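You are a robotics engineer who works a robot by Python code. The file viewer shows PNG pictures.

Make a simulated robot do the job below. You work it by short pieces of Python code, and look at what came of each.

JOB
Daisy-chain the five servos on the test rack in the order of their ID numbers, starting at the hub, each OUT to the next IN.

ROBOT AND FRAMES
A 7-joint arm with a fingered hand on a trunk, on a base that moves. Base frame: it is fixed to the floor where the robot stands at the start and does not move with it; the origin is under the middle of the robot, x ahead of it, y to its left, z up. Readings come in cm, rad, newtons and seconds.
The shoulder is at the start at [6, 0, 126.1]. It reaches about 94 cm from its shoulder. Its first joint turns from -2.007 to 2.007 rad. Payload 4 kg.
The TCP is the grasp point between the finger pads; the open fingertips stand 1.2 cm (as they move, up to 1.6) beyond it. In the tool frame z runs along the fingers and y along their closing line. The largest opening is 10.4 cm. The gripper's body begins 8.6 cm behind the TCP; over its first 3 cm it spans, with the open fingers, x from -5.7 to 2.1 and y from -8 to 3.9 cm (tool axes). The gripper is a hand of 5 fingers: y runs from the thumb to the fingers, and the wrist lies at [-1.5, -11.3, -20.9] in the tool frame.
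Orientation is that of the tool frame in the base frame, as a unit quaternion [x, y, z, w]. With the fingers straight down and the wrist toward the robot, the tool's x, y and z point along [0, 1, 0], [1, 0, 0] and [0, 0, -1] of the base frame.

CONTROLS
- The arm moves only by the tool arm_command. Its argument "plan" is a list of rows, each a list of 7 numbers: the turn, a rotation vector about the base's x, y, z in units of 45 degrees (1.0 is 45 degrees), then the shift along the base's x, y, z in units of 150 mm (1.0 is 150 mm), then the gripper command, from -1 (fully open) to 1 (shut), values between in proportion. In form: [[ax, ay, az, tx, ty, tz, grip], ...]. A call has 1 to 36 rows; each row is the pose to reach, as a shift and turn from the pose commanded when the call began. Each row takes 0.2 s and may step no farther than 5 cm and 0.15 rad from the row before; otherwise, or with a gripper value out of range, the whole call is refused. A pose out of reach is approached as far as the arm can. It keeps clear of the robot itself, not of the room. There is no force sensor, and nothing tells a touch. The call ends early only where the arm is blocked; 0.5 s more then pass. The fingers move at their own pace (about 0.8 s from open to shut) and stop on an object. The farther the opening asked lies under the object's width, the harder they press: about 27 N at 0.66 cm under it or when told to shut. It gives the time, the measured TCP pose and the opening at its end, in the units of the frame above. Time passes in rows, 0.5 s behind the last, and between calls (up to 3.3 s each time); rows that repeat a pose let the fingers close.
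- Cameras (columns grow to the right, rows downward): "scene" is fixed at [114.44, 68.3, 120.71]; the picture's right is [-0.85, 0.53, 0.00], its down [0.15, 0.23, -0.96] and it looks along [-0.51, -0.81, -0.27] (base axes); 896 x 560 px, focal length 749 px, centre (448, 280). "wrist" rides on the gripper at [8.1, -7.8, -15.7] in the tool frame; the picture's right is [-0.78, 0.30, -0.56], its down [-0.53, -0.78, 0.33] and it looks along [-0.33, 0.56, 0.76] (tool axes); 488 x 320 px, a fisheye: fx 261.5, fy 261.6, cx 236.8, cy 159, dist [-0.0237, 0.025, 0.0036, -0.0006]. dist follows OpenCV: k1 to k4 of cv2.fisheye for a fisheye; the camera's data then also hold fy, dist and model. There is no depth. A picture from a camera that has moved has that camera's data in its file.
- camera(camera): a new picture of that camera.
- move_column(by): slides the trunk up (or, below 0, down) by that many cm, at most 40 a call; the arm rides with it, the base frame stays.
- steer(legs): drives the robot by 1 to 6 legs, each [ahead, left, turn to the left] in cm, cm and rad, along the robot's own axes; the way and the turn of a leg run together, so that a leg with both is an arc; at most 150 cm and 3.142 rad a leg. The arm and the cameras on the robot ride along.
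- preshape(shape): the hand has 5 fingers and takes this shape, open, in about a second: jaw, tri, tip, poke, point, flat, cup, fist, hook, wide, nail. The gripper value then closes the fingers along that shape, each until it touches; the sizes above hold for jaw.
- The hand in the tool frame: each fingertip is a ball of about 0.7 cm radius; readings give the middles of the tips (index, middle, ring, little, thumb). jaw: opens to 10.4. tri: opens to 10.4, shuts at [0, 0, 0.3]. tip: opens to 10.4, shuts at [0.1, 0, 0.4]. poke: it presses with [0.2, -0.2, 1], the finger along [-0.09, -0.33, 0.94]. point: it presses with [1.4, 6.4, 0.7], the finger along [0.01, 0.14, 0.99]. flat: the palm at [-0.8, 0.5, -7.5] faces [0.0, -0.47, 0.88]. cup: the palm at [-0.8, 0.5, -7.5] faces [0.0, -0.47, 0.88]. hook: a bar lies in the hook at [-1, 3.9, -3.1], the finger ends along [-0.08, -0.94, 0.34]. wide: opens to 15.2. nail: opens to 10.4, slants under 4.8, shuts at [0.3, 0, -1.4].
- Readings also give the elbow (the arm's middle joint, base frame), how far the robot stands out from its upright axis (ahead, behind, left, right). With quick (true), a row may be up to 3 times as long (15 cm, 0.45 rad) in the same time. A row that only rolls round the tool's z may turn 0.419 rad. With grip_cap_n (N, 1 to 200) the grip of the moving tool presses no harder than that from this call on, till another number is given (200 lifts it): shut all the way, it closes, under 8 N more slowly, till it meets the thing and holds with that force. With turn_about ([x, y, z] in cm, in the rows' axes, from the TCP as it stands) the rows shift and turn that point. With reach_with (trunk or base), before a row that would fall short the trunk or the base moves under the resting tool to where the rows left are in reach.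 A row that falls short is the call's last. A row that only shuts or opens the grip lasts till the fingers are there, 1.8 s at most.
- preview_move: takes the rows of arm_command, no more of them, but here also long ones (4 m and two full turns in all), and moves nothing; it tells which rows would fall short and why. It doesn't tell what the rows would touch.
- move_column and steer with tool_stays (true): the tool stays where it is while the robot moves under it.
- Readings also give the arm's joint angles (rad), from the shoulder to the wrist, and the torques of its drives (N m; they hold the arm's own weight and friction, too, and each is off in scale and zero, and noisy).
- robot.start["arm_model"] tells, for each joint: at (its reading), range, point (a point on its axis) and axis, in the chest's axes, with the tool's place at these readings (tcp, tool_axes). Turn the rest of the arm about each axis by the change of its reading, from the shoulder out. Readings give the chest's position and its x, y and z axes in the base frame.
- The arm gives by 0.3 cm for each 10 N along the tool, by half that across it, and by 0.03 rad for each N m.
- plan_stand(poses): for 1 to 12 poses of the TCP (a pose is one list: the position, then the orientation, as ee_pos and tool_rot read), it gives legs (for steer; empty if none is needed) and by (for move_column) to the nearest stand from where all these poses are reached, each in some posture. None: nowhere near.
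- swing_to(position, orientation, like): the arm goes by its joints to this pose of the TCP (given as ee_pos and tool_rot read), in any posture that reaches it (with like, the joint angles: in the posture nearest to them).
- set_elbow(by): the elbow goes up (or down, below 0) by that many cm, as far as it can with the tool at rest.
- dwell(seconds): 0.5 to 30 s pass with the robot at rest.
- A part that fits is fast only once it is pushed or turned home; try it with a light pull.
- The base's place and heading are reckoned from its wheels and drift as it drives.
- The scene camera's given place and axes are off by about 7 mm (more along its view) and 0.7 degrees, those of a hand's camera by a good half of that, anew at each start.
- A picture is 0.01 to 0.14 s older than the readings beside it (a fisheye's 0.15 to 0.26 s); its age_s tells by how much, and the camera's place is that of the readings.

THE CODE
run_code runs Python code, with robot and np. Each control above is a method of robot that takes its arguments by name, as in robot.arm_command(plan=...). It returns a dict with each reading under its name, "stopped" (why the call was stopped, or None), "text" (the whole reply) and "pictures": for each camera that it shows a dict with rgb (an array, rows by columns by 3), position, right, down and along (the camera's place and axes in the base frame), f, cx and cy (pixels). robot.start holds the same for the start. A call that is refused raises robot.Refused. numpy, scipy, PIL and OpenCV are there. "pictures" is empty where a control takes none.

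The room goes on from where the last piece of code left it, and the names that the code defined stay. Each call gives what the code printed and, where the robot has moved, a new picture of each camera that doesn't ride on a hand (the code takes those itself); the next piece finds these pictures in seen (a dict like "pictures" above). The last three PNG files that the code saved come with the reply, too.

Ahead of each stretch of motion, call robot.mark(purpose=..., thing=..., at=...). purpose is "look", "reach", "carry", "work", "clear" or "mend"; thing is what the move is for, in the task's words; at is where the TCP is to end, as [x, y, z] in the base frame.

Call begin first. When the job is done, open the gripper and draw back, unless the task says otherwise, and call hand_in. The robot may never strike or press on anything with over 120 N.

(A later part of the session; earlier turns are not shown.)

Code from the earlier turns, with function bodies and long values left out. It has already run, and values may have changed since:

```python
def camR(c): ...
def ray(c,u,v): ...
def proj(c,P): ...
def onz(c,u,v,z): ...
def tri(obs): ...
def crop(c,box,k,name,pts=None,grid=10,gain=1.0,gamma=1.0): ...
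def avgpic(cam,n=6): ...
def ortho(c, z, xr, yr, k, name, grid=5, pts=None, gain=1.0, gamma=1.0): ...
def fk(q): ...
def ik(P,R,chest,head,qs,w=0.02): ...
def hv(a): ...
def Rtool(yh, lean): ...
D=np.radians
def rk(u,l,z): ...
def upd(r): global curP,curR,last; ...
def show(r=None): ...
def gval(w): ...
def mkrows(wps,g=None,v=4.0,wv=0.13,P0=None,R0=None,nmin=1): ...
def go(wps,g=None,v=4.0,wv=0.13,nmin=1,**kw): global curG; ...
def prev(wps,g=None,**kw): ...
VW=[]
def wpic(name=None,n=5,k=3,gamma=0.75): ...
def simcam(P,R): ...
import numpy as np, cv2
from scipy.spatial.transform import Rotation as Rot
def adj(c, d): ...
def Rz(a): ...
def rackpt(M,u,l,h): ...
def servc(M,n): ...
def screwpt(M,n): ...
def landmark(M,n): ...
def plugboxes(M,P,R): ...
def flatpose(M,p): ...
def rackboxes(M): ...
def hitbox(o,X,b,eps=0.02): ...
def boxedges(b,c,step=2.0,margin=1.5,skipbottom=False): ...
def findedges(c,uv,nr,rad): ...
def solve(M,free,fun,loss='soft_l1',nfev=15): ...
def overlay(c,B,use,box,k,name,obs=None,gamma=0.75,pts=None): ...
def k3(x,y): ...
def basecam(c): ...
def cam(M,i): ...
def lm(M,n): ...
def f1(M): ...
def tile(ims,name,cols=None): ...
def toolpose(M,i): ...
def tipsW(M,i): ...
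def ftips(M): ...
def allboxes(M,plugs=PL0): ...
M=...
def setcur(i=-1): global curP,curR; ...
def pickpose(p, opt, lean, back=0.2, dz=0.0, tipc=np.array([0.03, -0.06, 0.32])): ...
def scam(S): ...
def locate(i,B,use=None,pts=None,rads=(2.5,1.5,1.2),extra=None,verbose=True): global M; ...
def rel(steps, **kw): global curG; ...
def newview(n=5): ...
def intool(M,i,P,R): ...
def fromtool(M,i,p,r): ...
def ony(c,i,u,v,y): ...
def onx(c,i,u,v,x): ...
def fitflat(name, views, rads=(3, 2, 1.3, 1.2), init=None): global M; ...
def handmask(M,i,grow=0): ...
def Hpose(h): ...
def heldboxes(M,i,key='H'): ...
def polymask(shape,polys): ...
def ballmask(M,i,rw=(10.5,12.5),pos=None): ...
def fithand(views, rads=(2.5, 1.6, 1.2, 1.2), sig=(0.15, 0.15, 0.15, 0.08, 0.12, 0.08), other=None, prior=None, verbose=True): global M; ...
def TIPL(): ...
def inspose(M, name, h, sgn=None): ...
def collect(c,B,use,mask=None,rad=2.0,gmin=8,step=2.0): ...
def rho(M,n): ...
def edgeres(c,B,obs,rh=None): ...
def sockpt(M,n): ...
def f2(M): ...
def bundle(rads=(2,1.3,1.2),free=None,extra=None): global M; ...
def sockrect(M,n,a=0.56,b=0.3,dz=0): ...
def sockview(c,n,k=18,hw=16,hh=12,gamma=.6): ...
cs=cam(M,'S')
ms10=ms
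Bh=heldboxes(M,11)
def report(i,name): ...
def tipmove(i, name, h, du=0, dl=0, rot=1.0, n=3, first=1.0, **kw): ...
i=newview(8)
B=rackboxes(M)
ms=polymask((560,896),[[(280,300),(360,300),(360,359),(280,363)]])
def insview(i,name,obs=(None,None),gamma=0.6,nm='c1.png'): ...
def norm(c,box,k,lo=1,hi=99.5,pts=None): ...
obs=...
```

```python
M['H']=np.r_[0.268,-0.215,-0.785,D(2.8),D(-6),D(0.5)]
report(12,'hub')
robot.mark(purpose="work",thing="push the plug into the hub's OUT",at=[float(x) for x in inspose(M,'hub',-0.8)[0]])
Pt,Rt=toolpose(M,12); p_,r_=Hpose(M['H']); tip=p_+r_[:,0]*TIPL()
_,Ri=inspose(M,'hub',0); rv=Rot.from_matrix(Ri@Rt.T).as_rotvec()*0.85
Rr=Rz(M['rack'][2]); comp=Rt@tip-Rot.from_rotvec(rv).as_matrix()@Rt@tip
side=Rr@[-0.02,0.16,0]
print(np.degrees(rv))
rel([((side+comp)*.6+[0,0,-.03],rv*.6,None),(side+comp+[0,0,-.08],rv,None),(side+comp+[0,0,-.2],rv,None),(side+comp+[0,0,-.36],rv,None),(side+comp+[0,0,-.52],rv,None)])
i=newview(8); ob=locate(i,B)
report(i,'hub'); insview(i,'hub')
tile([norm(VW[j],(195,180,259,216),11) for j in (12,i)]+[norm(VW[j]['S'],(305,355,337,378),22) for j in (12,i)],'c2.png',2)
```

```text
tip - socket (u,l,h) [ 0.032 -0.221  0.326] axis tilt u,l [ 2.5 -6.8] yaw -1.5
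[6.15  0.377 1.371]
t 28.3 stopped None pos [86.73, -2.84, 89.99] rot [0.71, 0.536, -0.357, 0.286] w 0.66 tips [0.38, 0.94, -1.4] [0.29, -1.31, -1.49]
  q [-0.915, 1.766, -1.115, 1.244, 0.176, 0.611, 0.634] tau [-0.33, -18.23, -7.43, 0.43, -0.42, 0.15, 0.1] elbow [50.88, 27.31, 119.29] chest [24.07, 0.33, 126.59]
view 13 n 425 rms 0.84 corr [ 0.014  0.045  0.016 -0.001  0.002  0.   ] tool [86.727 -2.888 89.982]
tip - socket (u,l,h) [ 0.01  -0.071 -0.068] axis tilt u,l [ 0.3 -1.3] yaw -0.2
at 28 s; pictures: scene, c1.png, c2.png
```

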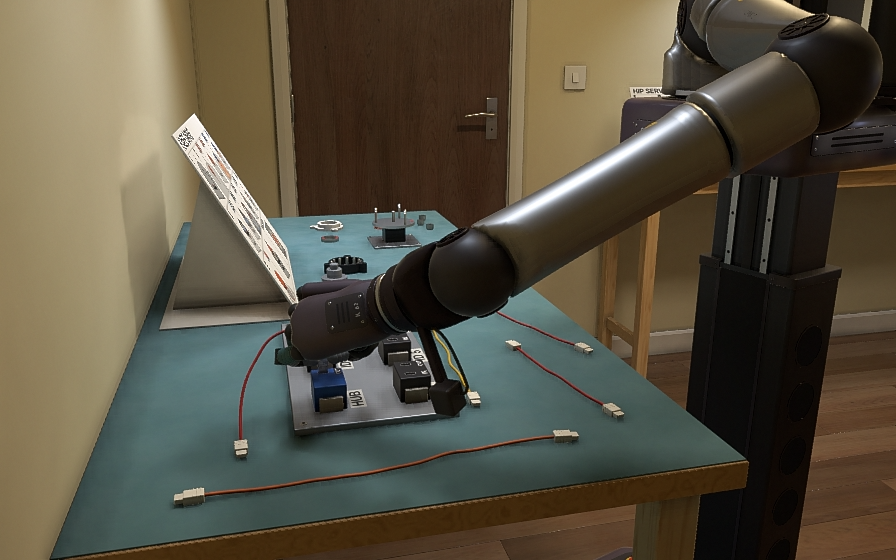

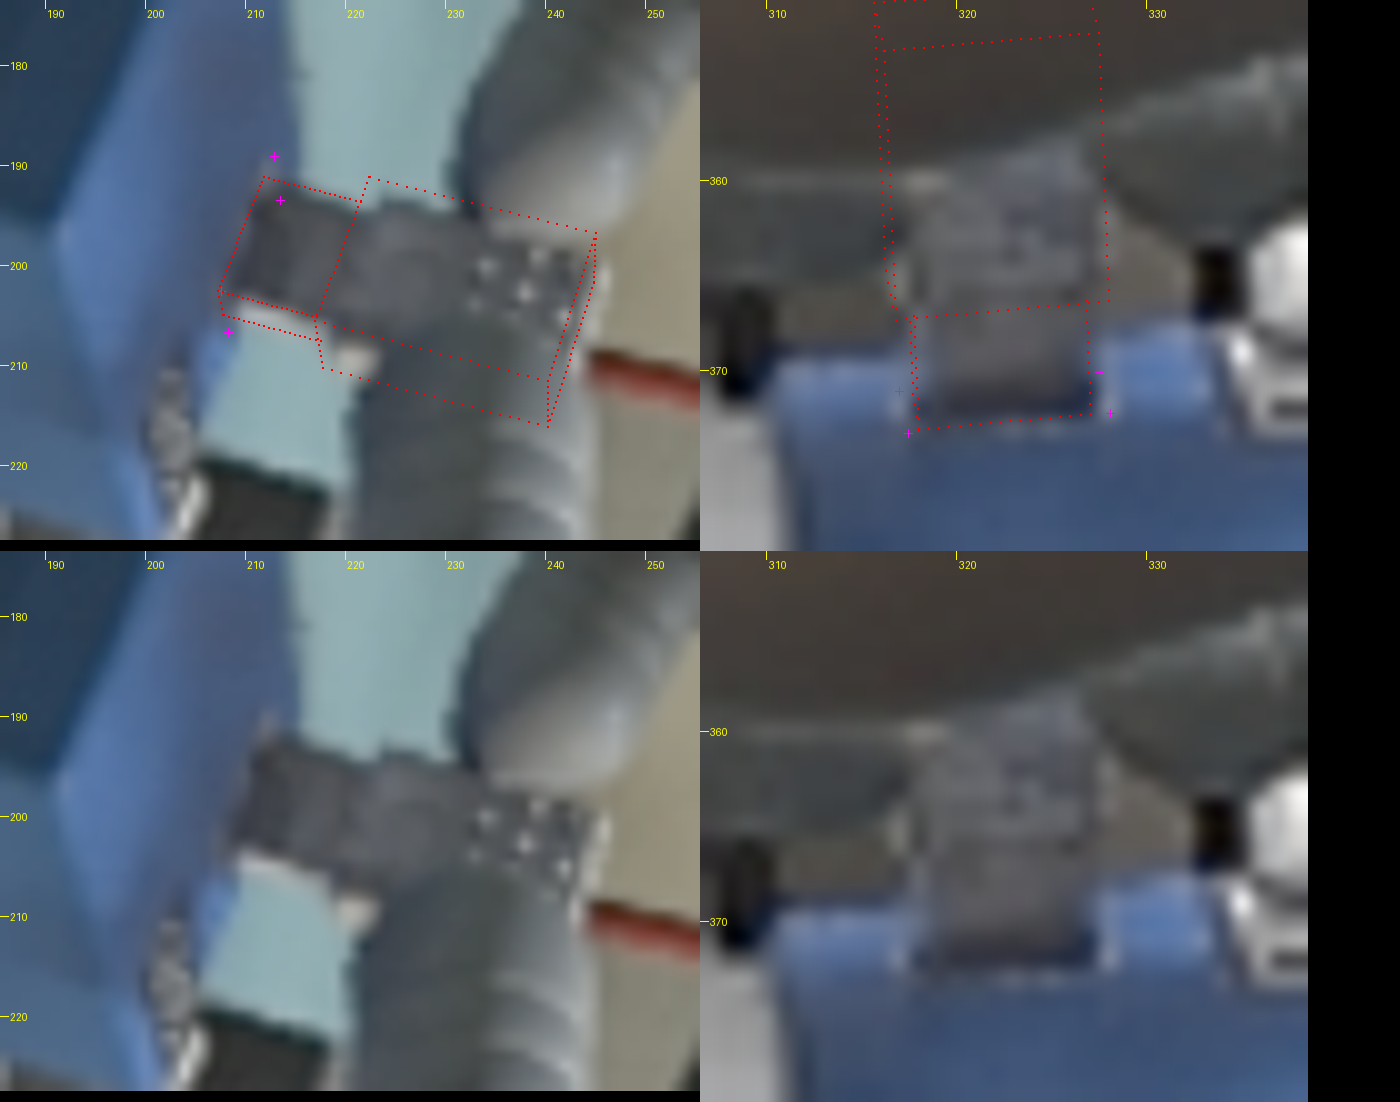

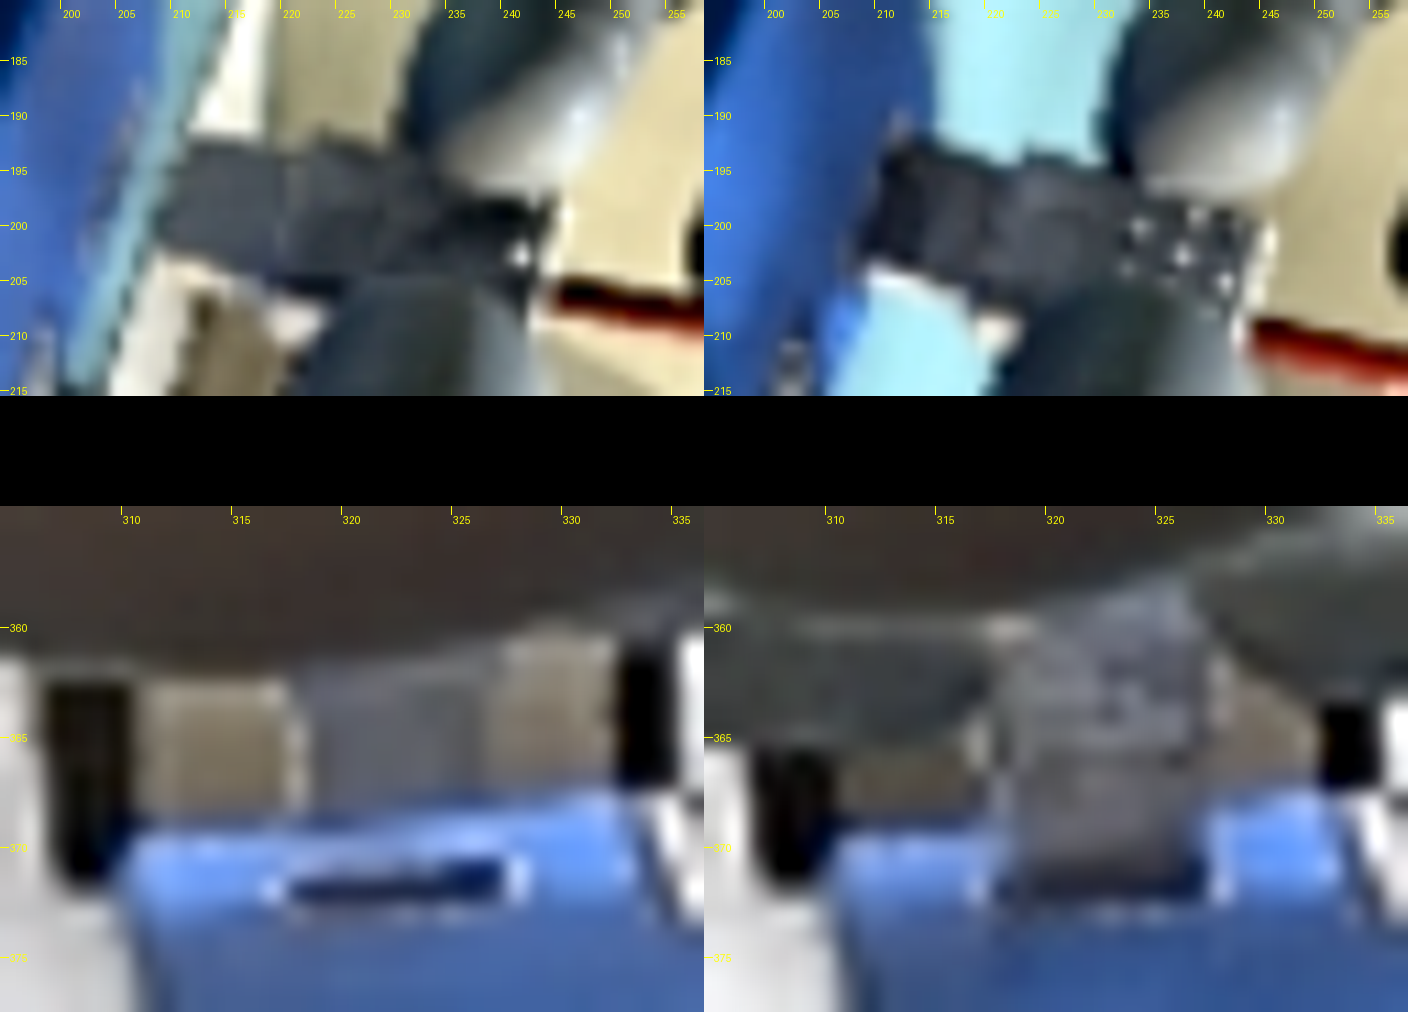

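```python
i=13
cw=avgpic('wrist',16); c2=avgpic('scene',16); print(np.abs(cw['rgb'].astype(float)-VW[i]['rgb'])[185:215,205:250].mean())
VW[i]['rgb']=cw['rgb']; VW[i]['S']=c2
norm(VW[i],(195,170,275,230),17).save('c1.png')
norm(VW[i]['S'],(265,315,375,400),12).save('c2.png')
ms=polymask((560,896),[[(280,300),(360,300),(360,357),(328,358),(316,361),(315,367),(280,367)]])
Hs=M['H'].copy()
for dp in (-10,-5,0,5,10):
    M['H']=Hs+[-.05,0,.15,0,0,0]; M['H'][4]=D(-dp); 
    print(dp,end=' '); obs=fithand([(i,'w',handmask(M,i,1)),(i,'s',ms)],sig=(.2,.1,.2,.1,.002,.1),rads=(2,1.5,1.2,1.2)); report(i,'hub')
M['H']=Hs
```

```text
0.2765432098765432
-10 H [ 0.098 -0.18  -0.501] [ 1.1 10.  -3.6] sd [0.015 0.022 0.032] [3.  0.1 1.9] n 79 rms 0.62 tip [ 1.562 -0.286  0.053]
tip - socket (u,l,h) [-0.032  0.029 -0.041] axis tilt u,l [-3.1 14.3] yaw 4.0
-5 H [ 0.118 -0.2   -0.564] [-0.7  5.  -2.8] sd [0.016 0.021 0.034] [2.9 0.1 1.8] n 76 rms 0.64 tip [ 1.53  -0.263  0.117]
tip - socket (u,l,h) [-0.006 -0.041 -0.051] axis tilt u,l [-1.3  9.5] yaw 4.8
0 H [ 0.128 -0.221 -0.617] [-2.5  0.  -1.9] sd [0.018 0.023 0.04 ] [1.9 0.1 1.5] n 70 rms 0.96 tip [ 1.477 -0.232  0.185]
tip - socket (u,l,h) [ 0.029 -0.125 -0.047] axis tilt u,l [0.8 4.7] yaw 5.6
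5 H [ 0.201 -0.297 -0.76 ] [-4.4 -5.  -0.3] sd [0.015 0.019 0.03 ] [1.6 0.1 1.4] n 70 rms 0.94 tip [ 1.476 -0.243  0.153]
tip - socket (u,l,h) [ 0.017 -0.101 -0.028] axis tilt u,l [ 3.4 -0.1] yaw 6.3
10 H [ 0.202 -0.311 -0.752] [ -2.7 -10.    5.2] sd [0.022 0.025 0.047] [2.3 0.1 2. ] n 67 rms 1.25 tip [ 1.385 -0.157  0.267]
tip - socket (u,l,h) [ 0.109 -0.242 -0.017] axis tilt u,l [ 7.3 -5. ] yaw 2.1
at 28 s; pictures: c1.png, c2.png
```

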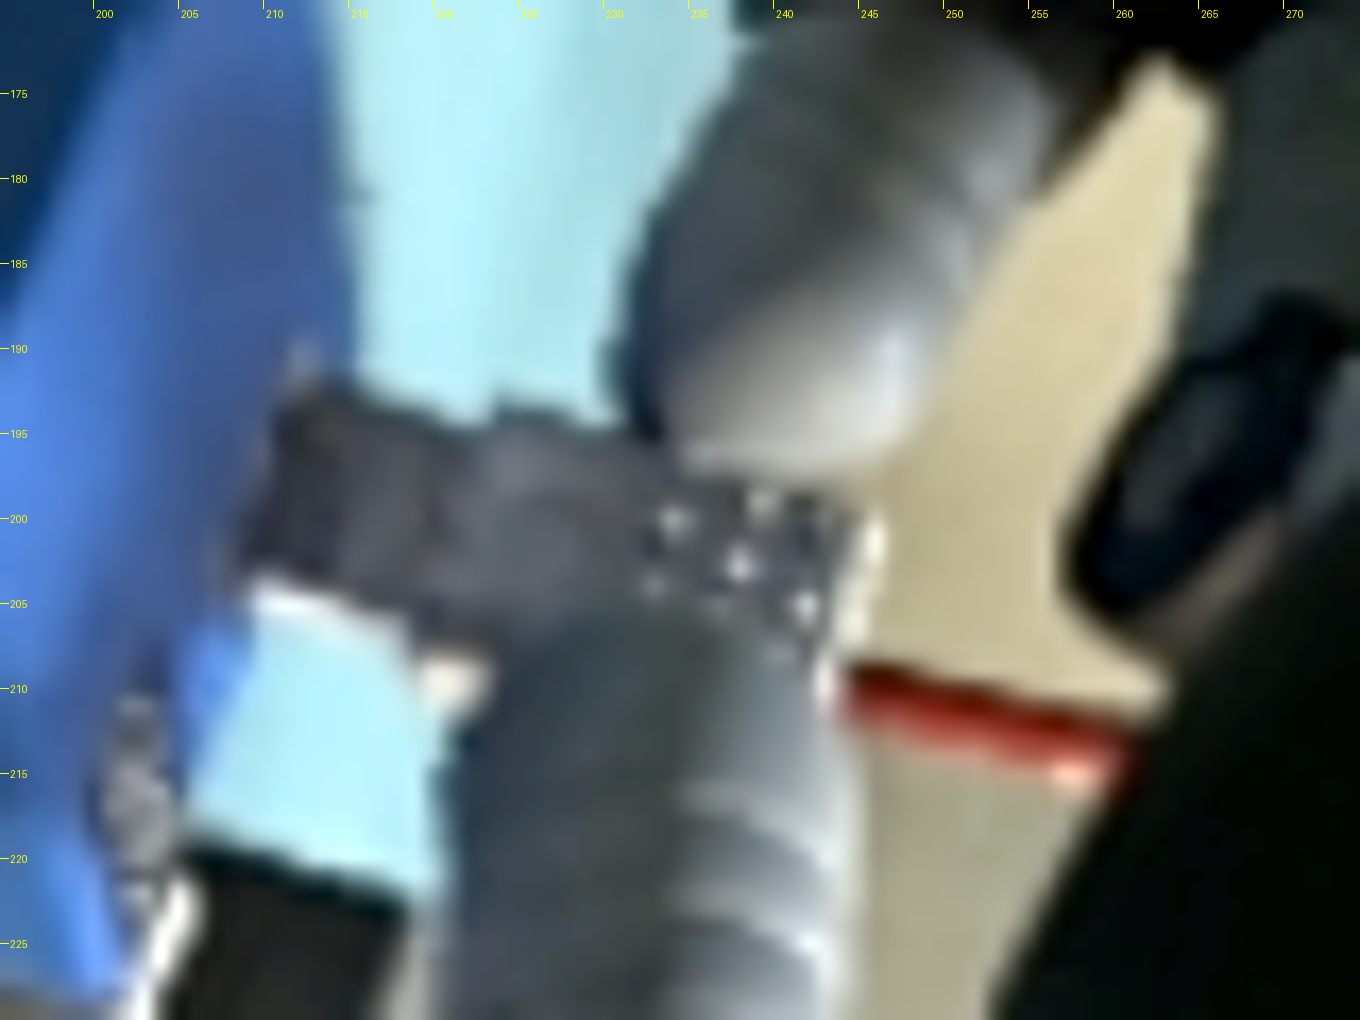

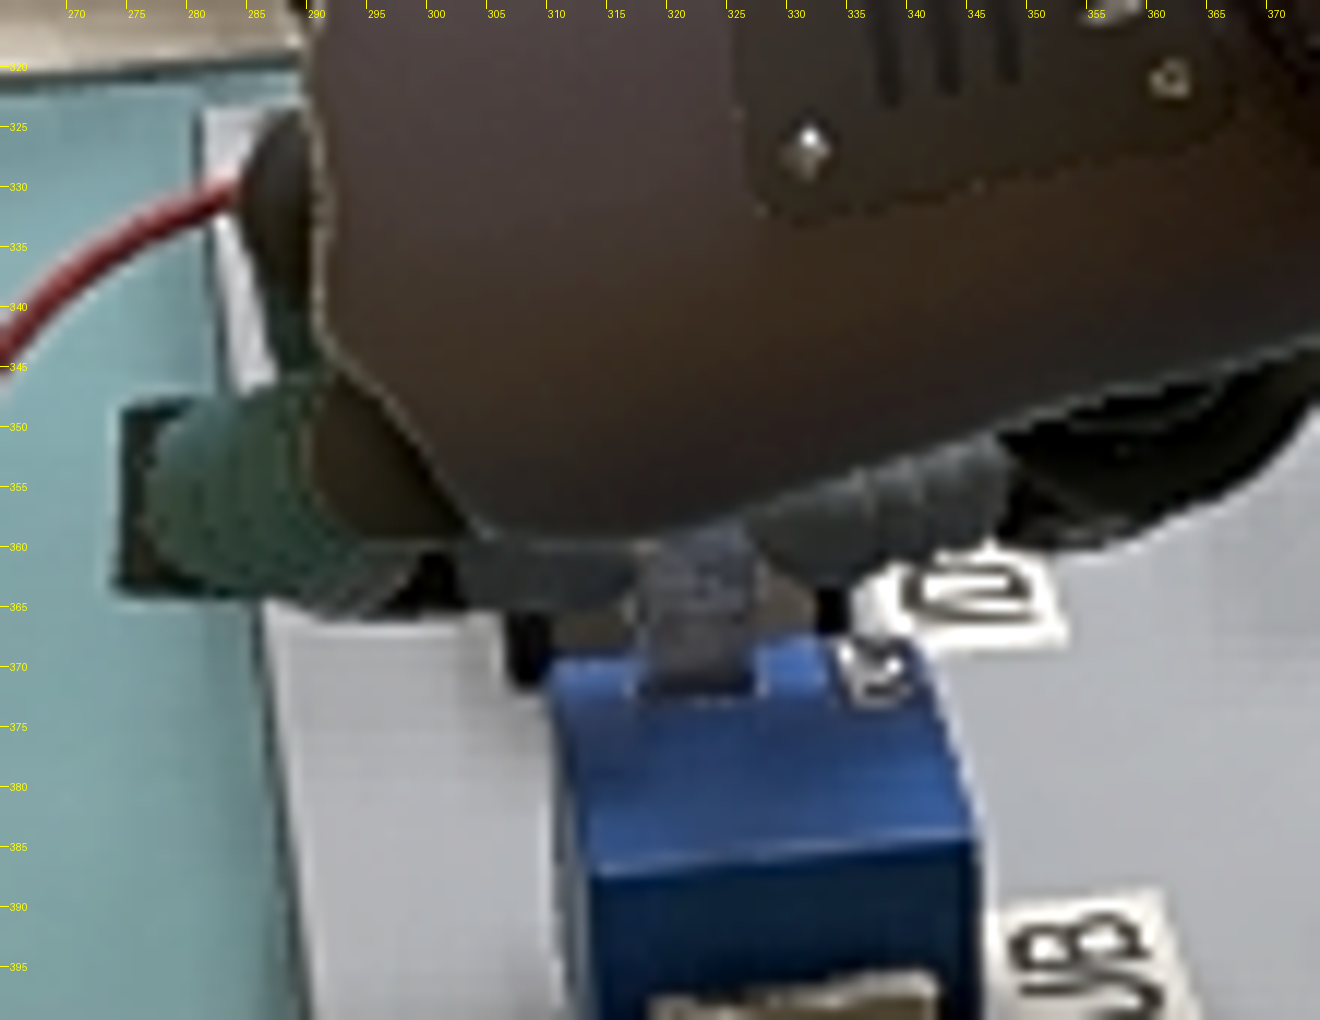

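```python
M['H']=np.r_[0.118,-0.2,-0.57,D(0.5),D(4.5),D(-2.8)]
report(13,'hub')
def aboutTip(i,rvr,side,dzs,**kw):
    # rvr: turn in rack axes (deg) about the nose tip, side: (du,dl), dzs: heights of the rows
    Pt,Rt=toolpose(M,i); p_,r_=Hpose(M['H']); tip=Rt@(p_+r_[:,0]*TIPL()); Rr=Rz(M['rack'][2]); rv=Rr@np.radians(rvr); st=[]
    for k,dz in enumerate(dzs):
        a=min(1,(k+1)/2); st.append((Rr@[side[0]*a,side[1]*a,dz]+tip-Rot.from_rotvec(rv*a).as_matrix()@tip,rv*a,None))
    return rel(st,**kw)
aboutTip(13,[-7,-1,-2],(0,0.03),[0,-0.03,-0.13,-0.23,-0.33])
i=newview(10); ob=locate(i,B)
report(i,'hub'); insview(i,'hub')
tile([norm(VW[j],(195,180,259,216),11) for j in (13,i)]+[norm(VW[j]['S'],(305,355,337,378),22) for j in (13,i)],'c2.png',2)
```

```text
tip - socket (u,l,h) [-0.019 -0.05  -0.05 ] axis tilt u,l [-1.8  9. ] yaw 3.8
t 29.5 stopped None pos [86.74, -2.79, 89.75] rot [0.697, 0.504, -0.402, 0.315] w 0.66 tips [0.38, 0.94, -1.4] [0.18, -1.28, -1.48]
  q [-0.902, 1.845, -1.159, 1.121, 0.136, 0.777, 0.668] tau [0.09, -19.06, -7.51, 0.83, -0.6, 0.31, 0.12] elbow [50.76, 26.48, 116.82] chest [24.08, 0.33, 126.59]
view 14 n 417 rms 0.8 corr [-0.029  0.048 -0.083  0.001  0.004  0.001] tool [86.737 -2.675 89.698]
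tip - socket (u,l,h) [-0.03   0.003 -0.42 ] axis tilt u,l [-0.7  2.3] yaw 1.6
at 30 s; pictures: scene, c1.png, c2.png
```

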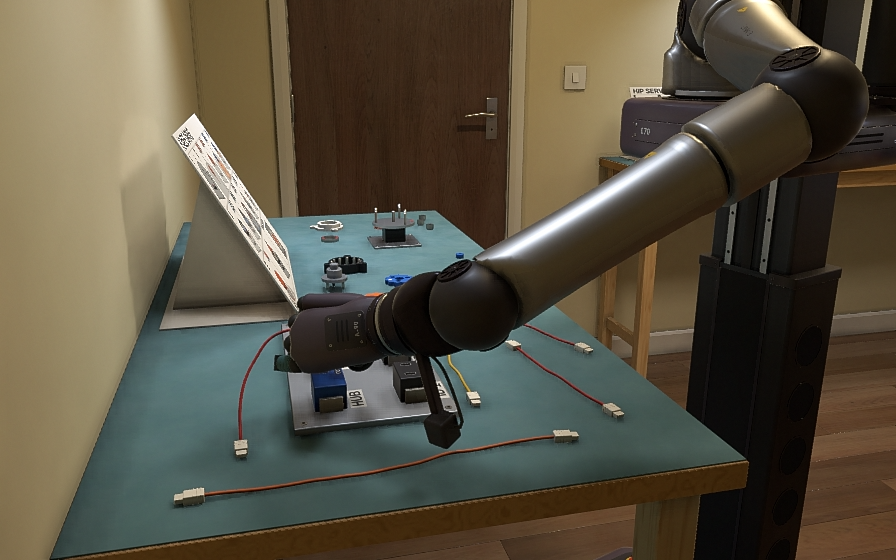

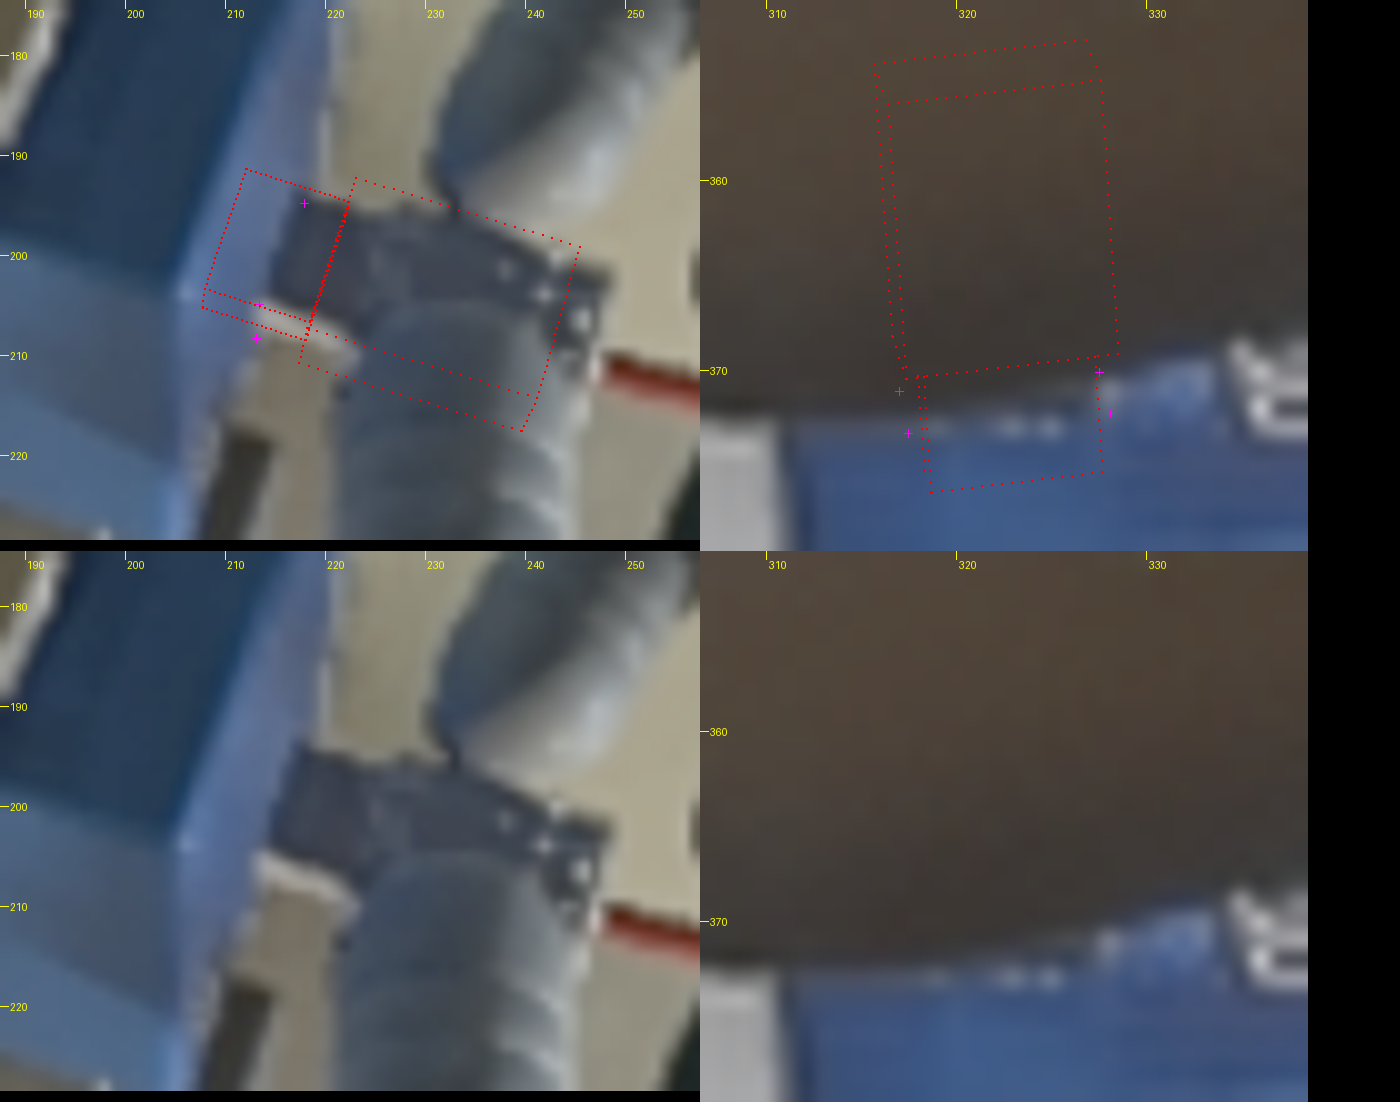

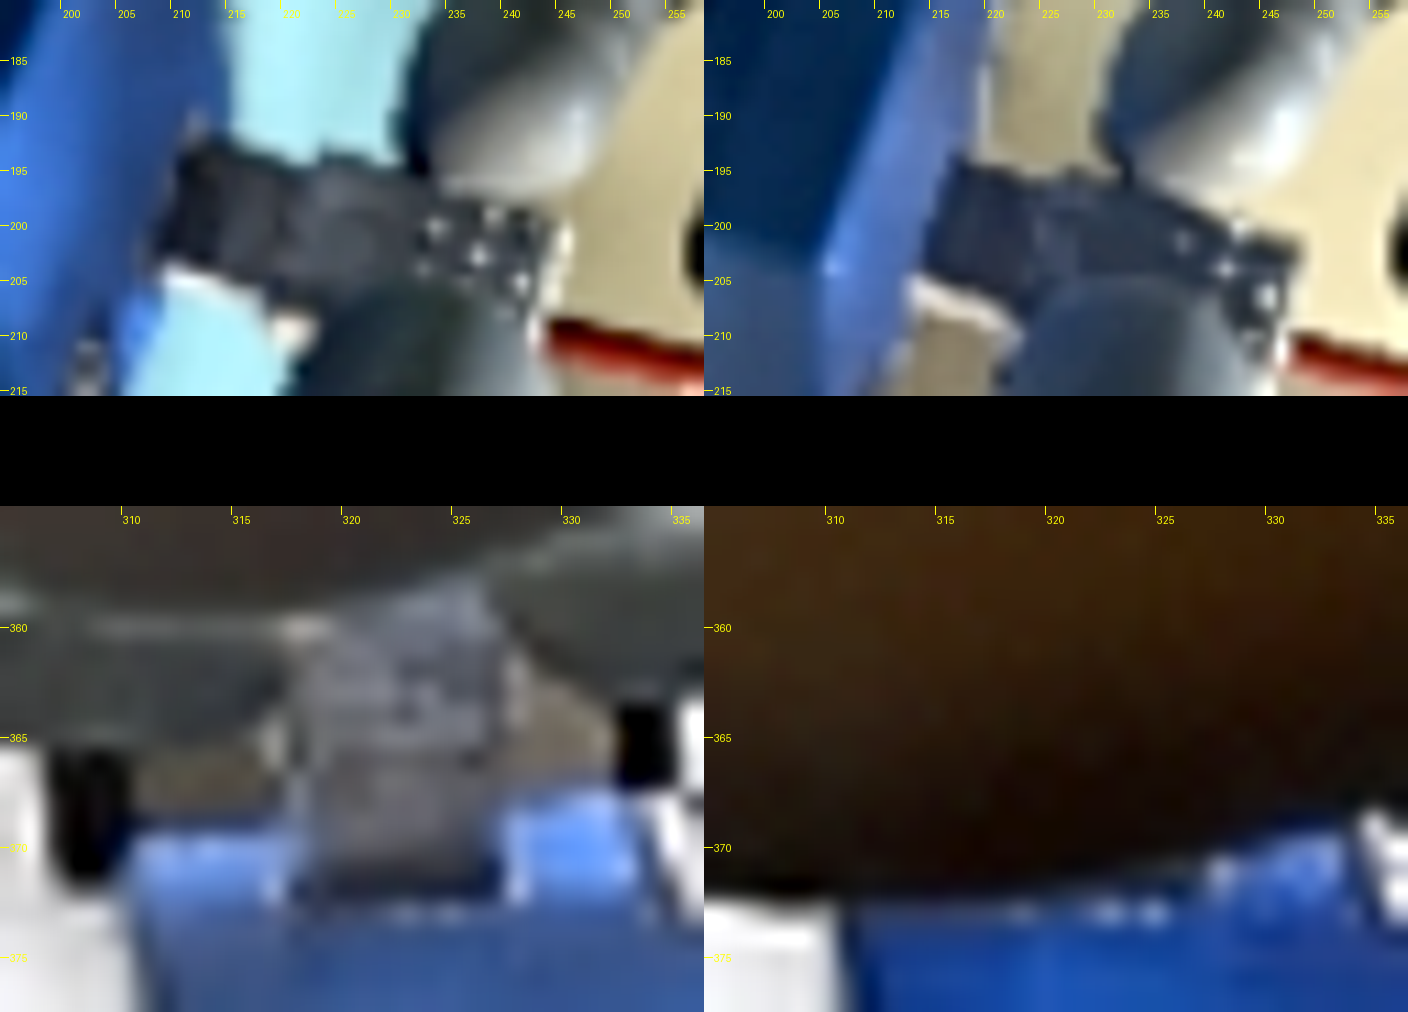

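```python
def fithand2(i,name,views,con,rads=(2.5,1.6,1.2,1.2),sig=(.3,.15,.3,.08,.12,.08),other=None):
    # con: dict axis->(value,sigma) for tip-socket in rack axes
    global M
    h0=M['H'].copy(); cs_=[cam(M,j) if t=='w' else scam(VW[j]['S']) for j,t,mk in views]; Rr=Rz(M['rack'][2])
    for rad in rads:
        obs=[]
        for (j,t,mk),c in zip(views,cs_):
            Bq=heldboxes(M,j); Bq.update(other or {}); obs.append(collect(c,Bq,['bH','nH'],mask=mk,rad=rad,step=1.0,gmin=6))
        def f(M):
            Pp,Rp=fromtool(M,i,*Hpose(M['H'])); d=Rr.T@(Pp+Rp[:,0]*TIPL()-sockpt(M,name))
            return np.concatenate([edgeres(c,heldboxes(M,j),o)/0.35 for (j,t,mk),c,o in zip(views,cs_,obs)]+[(M['H']-h0)/sig,[(d[k]-v)/s for k,(v,s) in con.items()]])
        M,s,sd=solve(M,['H'],f)
    print('H',M['H'][:3],np.degrees(M['H'][3:]).round(1),'sd',sd['H'][:3],np.degrees(sd['H'][3:]).round(1),'n',len(s.fun),'rms',np.sqrt(np.mean(s.fun**2)).round(2))
    report(i,name); return obs
M['H'][:3]-=0.3*Hpose(M['H'])[1][:,0]
obs=fithand2(14,'hub',[(14,'w',handmask(M,14,0))],{0:(0,0.015)})
insview(14,'hub',(obs[0],None),nm='c2.png')
aboutTip(14,[0,0,0],(0,0.0),[0.17])
rel([(Rz(M['rack'][2])@[0,0.13,0],None,None)])
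i=newview(10); ob=locate(i,B)
report(i,'hub')
obs=fithand2(i,'hub',[(i,'w',handmask(M,i,0))],{0:(0,0.015)})
insview(i,'hub',(obs[0],None))
```

```text
H [-0.095 -0.349 -0.948] [-13.4  -8.6  -3.8] sd [0.034 0.029 0.062] [2.8 2.3 2. ] n 69 rms 0.95
tip - socket (u,l,h) [ 0.005 -0.111 -0.024] axis tilt u,l [  6.6 -10.2] yaw 14.4
t 30.2 stopped None pos [86.63, -2.64, 89.66] rot [0.697, 0.504, -0.401, 0.315] w 0.65 tips [0.38, 0.94, -1.4] [0.3, -1.32, -1.45]
  q [-0.904, 1.841, -1.159, 1.126, 0.136, 0.777, 0.668] tau [-0.93, -19.92, -7.7, 1.24, -0.87, 0.32, -0.03] elbow [50.99, 26.65, 117.26] chest [24.1, 0.33, 126.58]
t 30.8 stopped None pos [86.87, -2.79, 89.71] rot [0.697, 0.503, -0.402, 0.315] w 0.64 tips [0.38, 0.94, -1.4] [0.3, -1.32, -1.45]
  q [-0.902, 1.841, -1.159, 1.119, 0.134, 0.78, 0.668] tau [-0.06, -19.78, -8.1, 0.6, -0.8, 0.31, 0.05] elbow [50.99, 26.57, 117.14] chest [24.09, 0.33, 126.59]
view 15 n 409 rms 0.73 corr [ 0.016  0.016 -0.117 -0.     0.002  0.001] tool [86.798 -2.534 89.759]
tip - socket (u,l,h) [0.019 0.042 0.038] axis tilt u,l [  6.5 -10.2] yaw 14.4
H [-0.121 -0.363 -0.976] [-13.4  -9.7  -4.3] sd [0.039 0.035 0.062] [2.4 2.6 2. ] n 73 rms 0.56
tip - socket (u,l,h) [-0.003  0.025  0.079] axis tilt u,l [  6.3 -11.3] yaw 14.6
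at 31 s; pictures: scene, c2.png, c1.png
```

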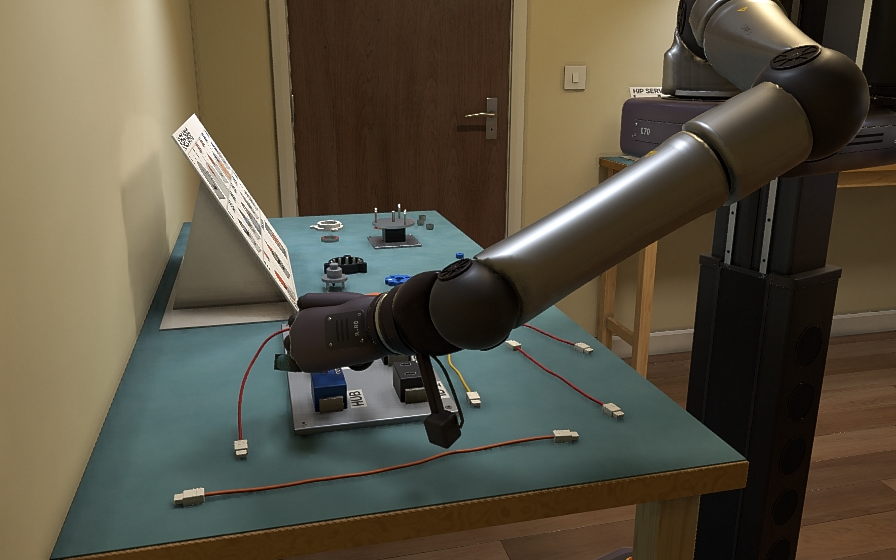

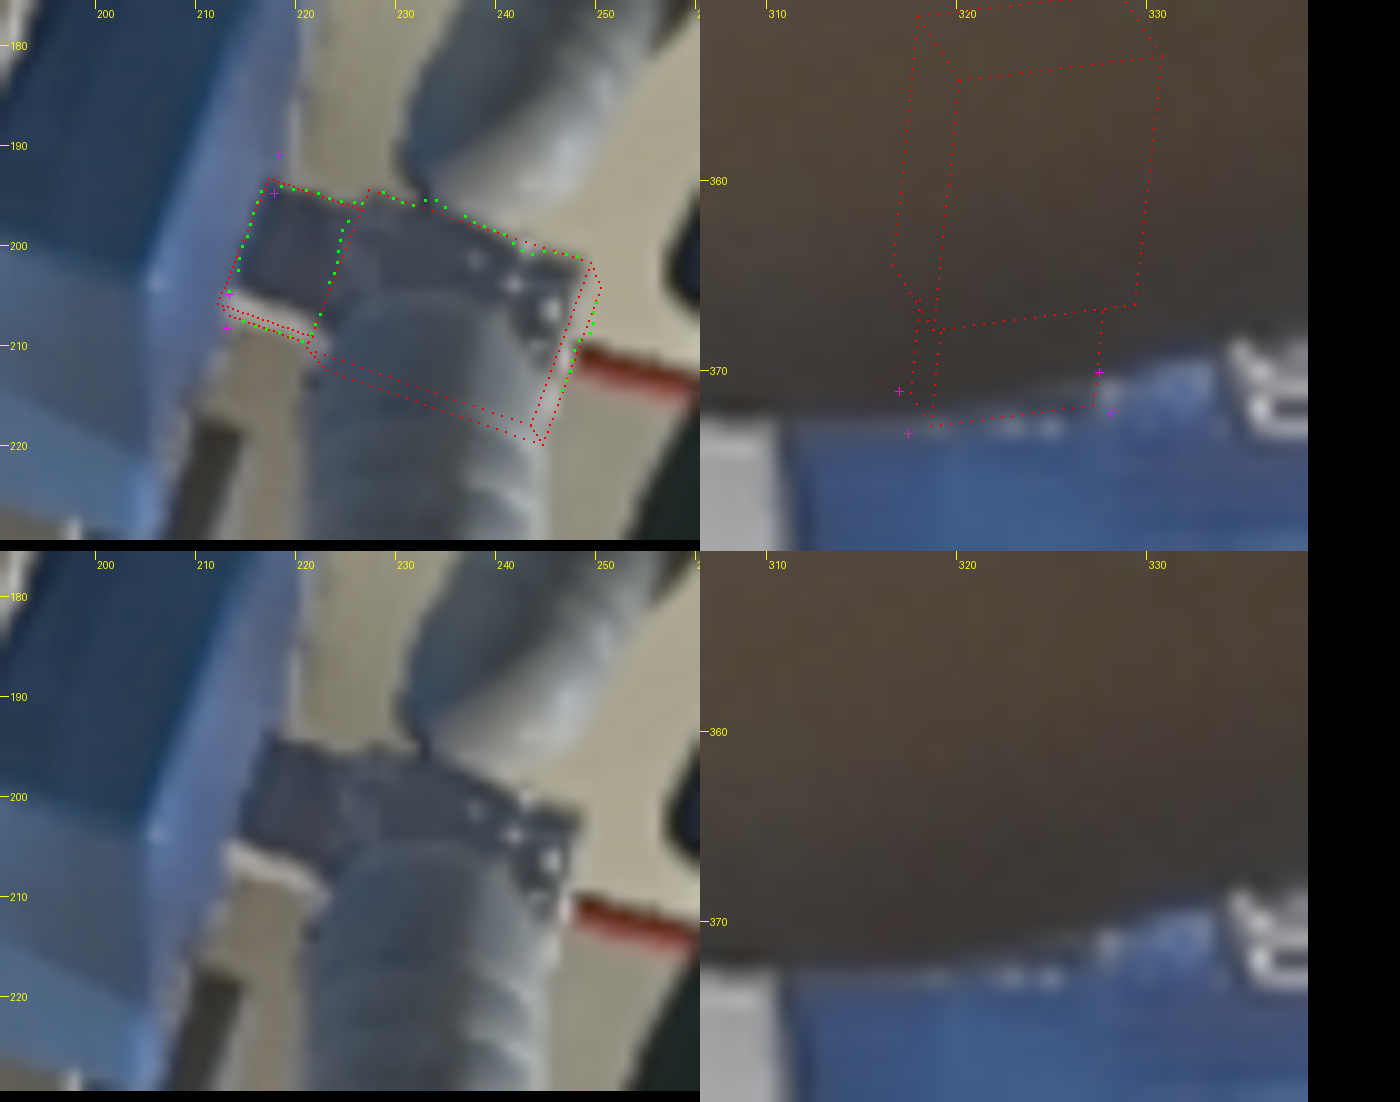

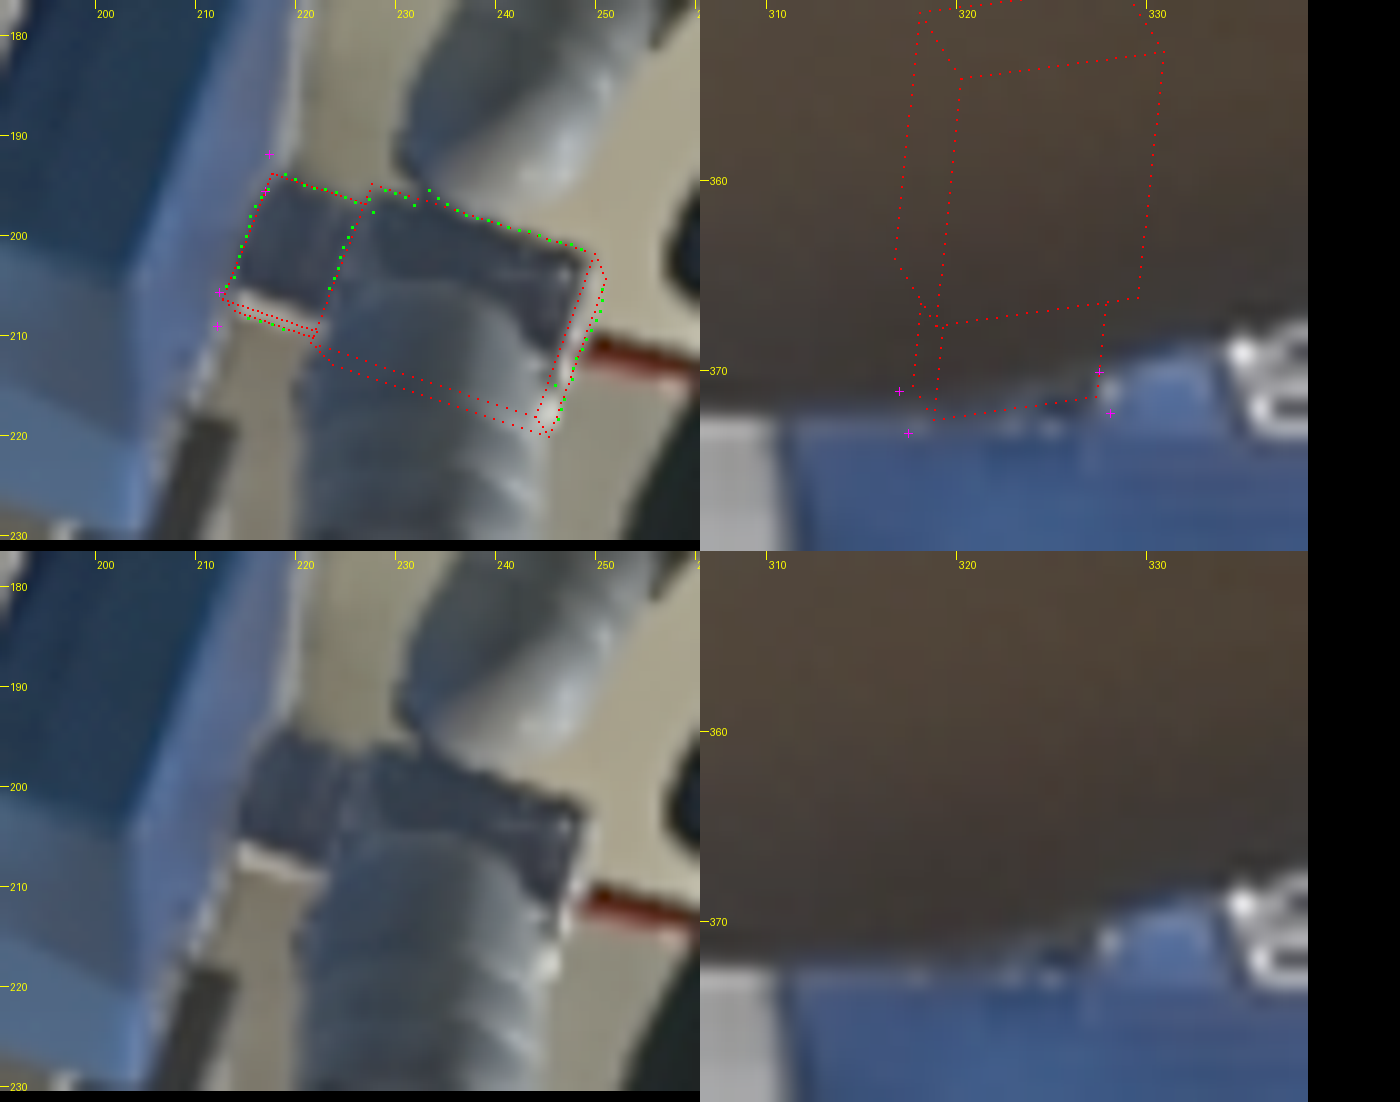

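```python
rel([([0,0,-0.12],None,None),([0,0,-0.26],None,None)])
i=newview(10); ob=locate(i,B)
report(i,'hub')
tile([norm(VW[j],(200,182,264,226),11,pts=proj(cam(M,j),sockrect(M,'hub'))) for j in (14,15,i)],'c2.png',2)
```

```text
t 31.8 stopped None pos [86.7, -2.42, 89.68] rot [0.697, 0.503, -0.402, 0.315] w 0.55 tips [0.29, 0.91, -1.34] [0.18, -1.29, -1.47]
  q [-0.902, 1.845, -1.159, 1.115, 0.136, 0.784, 0.672] tau [-0.36, -18.59, -7.12, 0.61, -0.66, 0.37, 0.09] elbow [50.94, 26.55, 117.36] chest [24.09, 0.33, 126.59]
view 16 n 399 rms 0.74 corr [-0.065  0.     0.018  0.001  0.001 -0.002] tool [86.757 -2.414 89.531]
tip - socket (u,l,h) [-0.079  0.127 -0.15 ] axis tilt u,l [  6.4 -11.2] yaw 14.6
at 32 s; pictures: scene, c2.png
```

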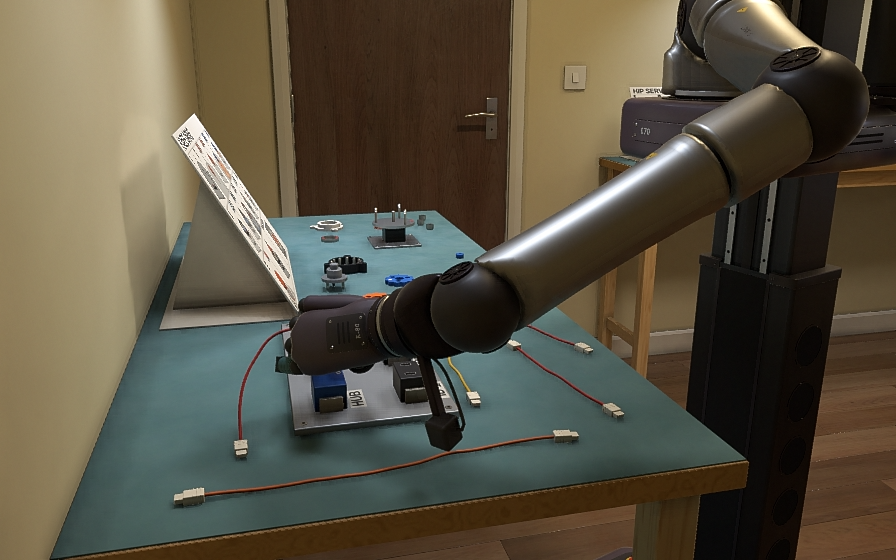

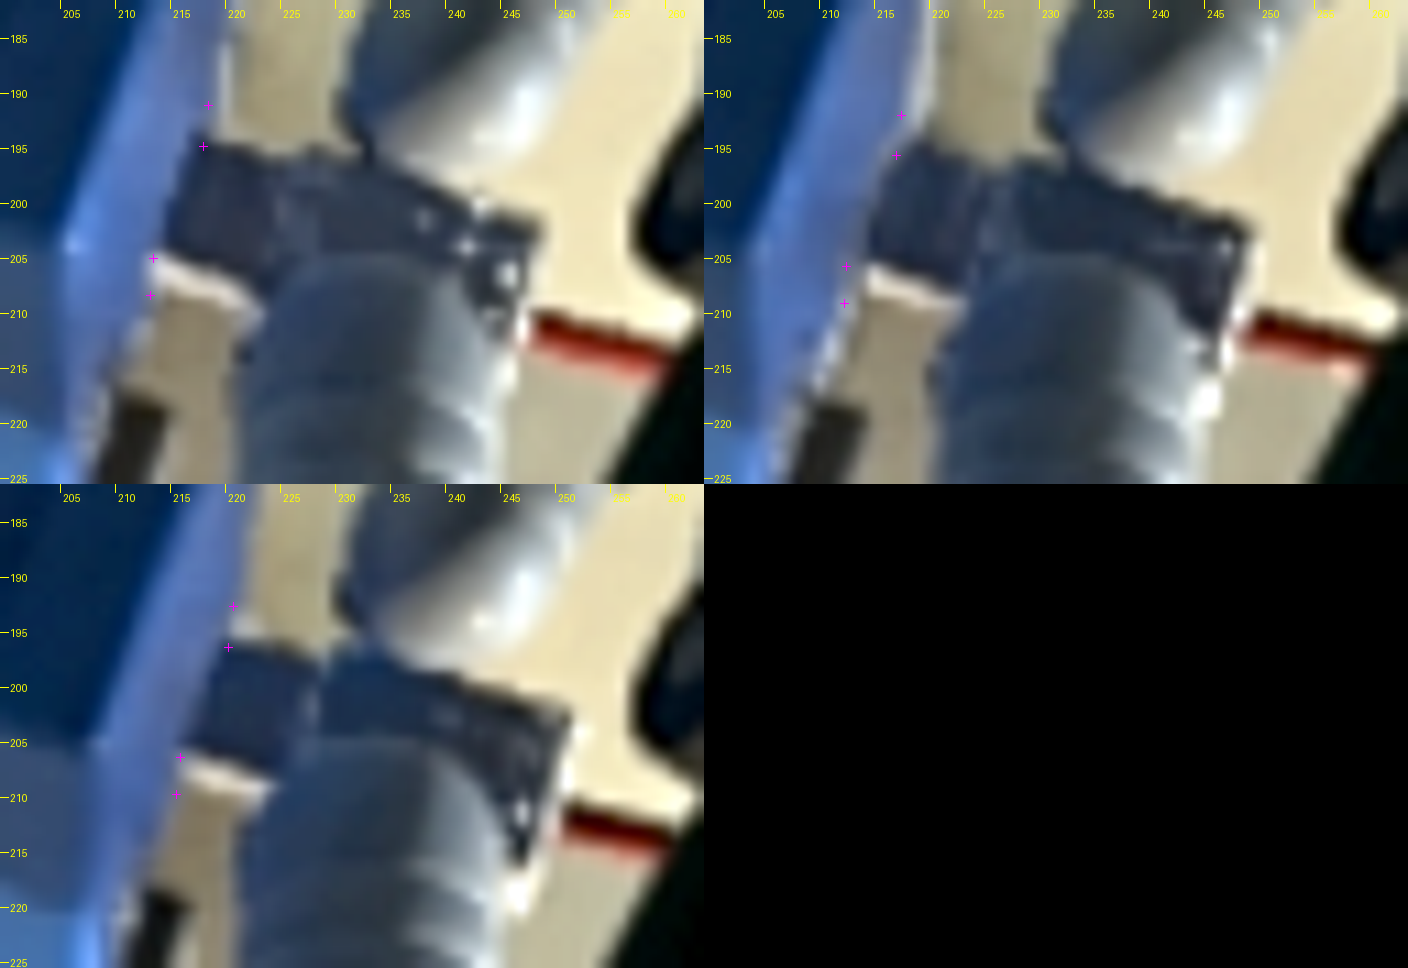

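```python
i=16
def fitfree(key,views,init,rads=(3,2,1.3,1.2),sig=(.5,.5,.3,.3,.3,.3),other=None):
    # free plug: x,y,z,heading,pitch(nose down +),roll
    global M
    M[key]=np.array(init,float)
    for rad in rads:
        p0=M[key].copy()
        obs=[collect(c,{**(other or {}),**freeboxes(M,key)},['bF','nF'],mask=mk,rad=rad,step=1.2,gmin=6) for c,mk in views]
        def f(M): return np.concatenate([edgeres(c,freeboxes(M,key),o)/0.35 for (c,mk),o in zip(views,obs)]+[(M[key]-p0)/sig])
        M,s,sd=solve(M,[key],f)
    print(key,M[key][:3],np.degrees(M[key][3:]).round(1),'sd',sd[key][:3],np.degrees(sd[key][3:]).round(1),'n',len(s.fun),'rms',np.sqrt(np.mean(s.fun**2)).round(2)); return obs
def freepose(p): return p[:3],Rot.from_euler('ZYX',p[3:6]).as_matrix()
def freeboxes(M,key): return dict(zip(('bF','nF'),plugboxes(M,*freepose(M[key]))))
tile([crop(VW[16]['S'],(220,425,265,465),16,None,gamma=.7,grid=5),crop(VW[16],(170,0,250,70),9,None,gamma=.7),crop(VW[13],(160,0,240,70),9,None,gamma=.7),crop(VW[11],(160,0,240,70),9,None,gamma=.7)],'c1.png',2)
print(onz(cs,241,447,85.6))
```

```text
[97.601  3.721 85.6  ]
at 32 s; pictures: c1.png
```

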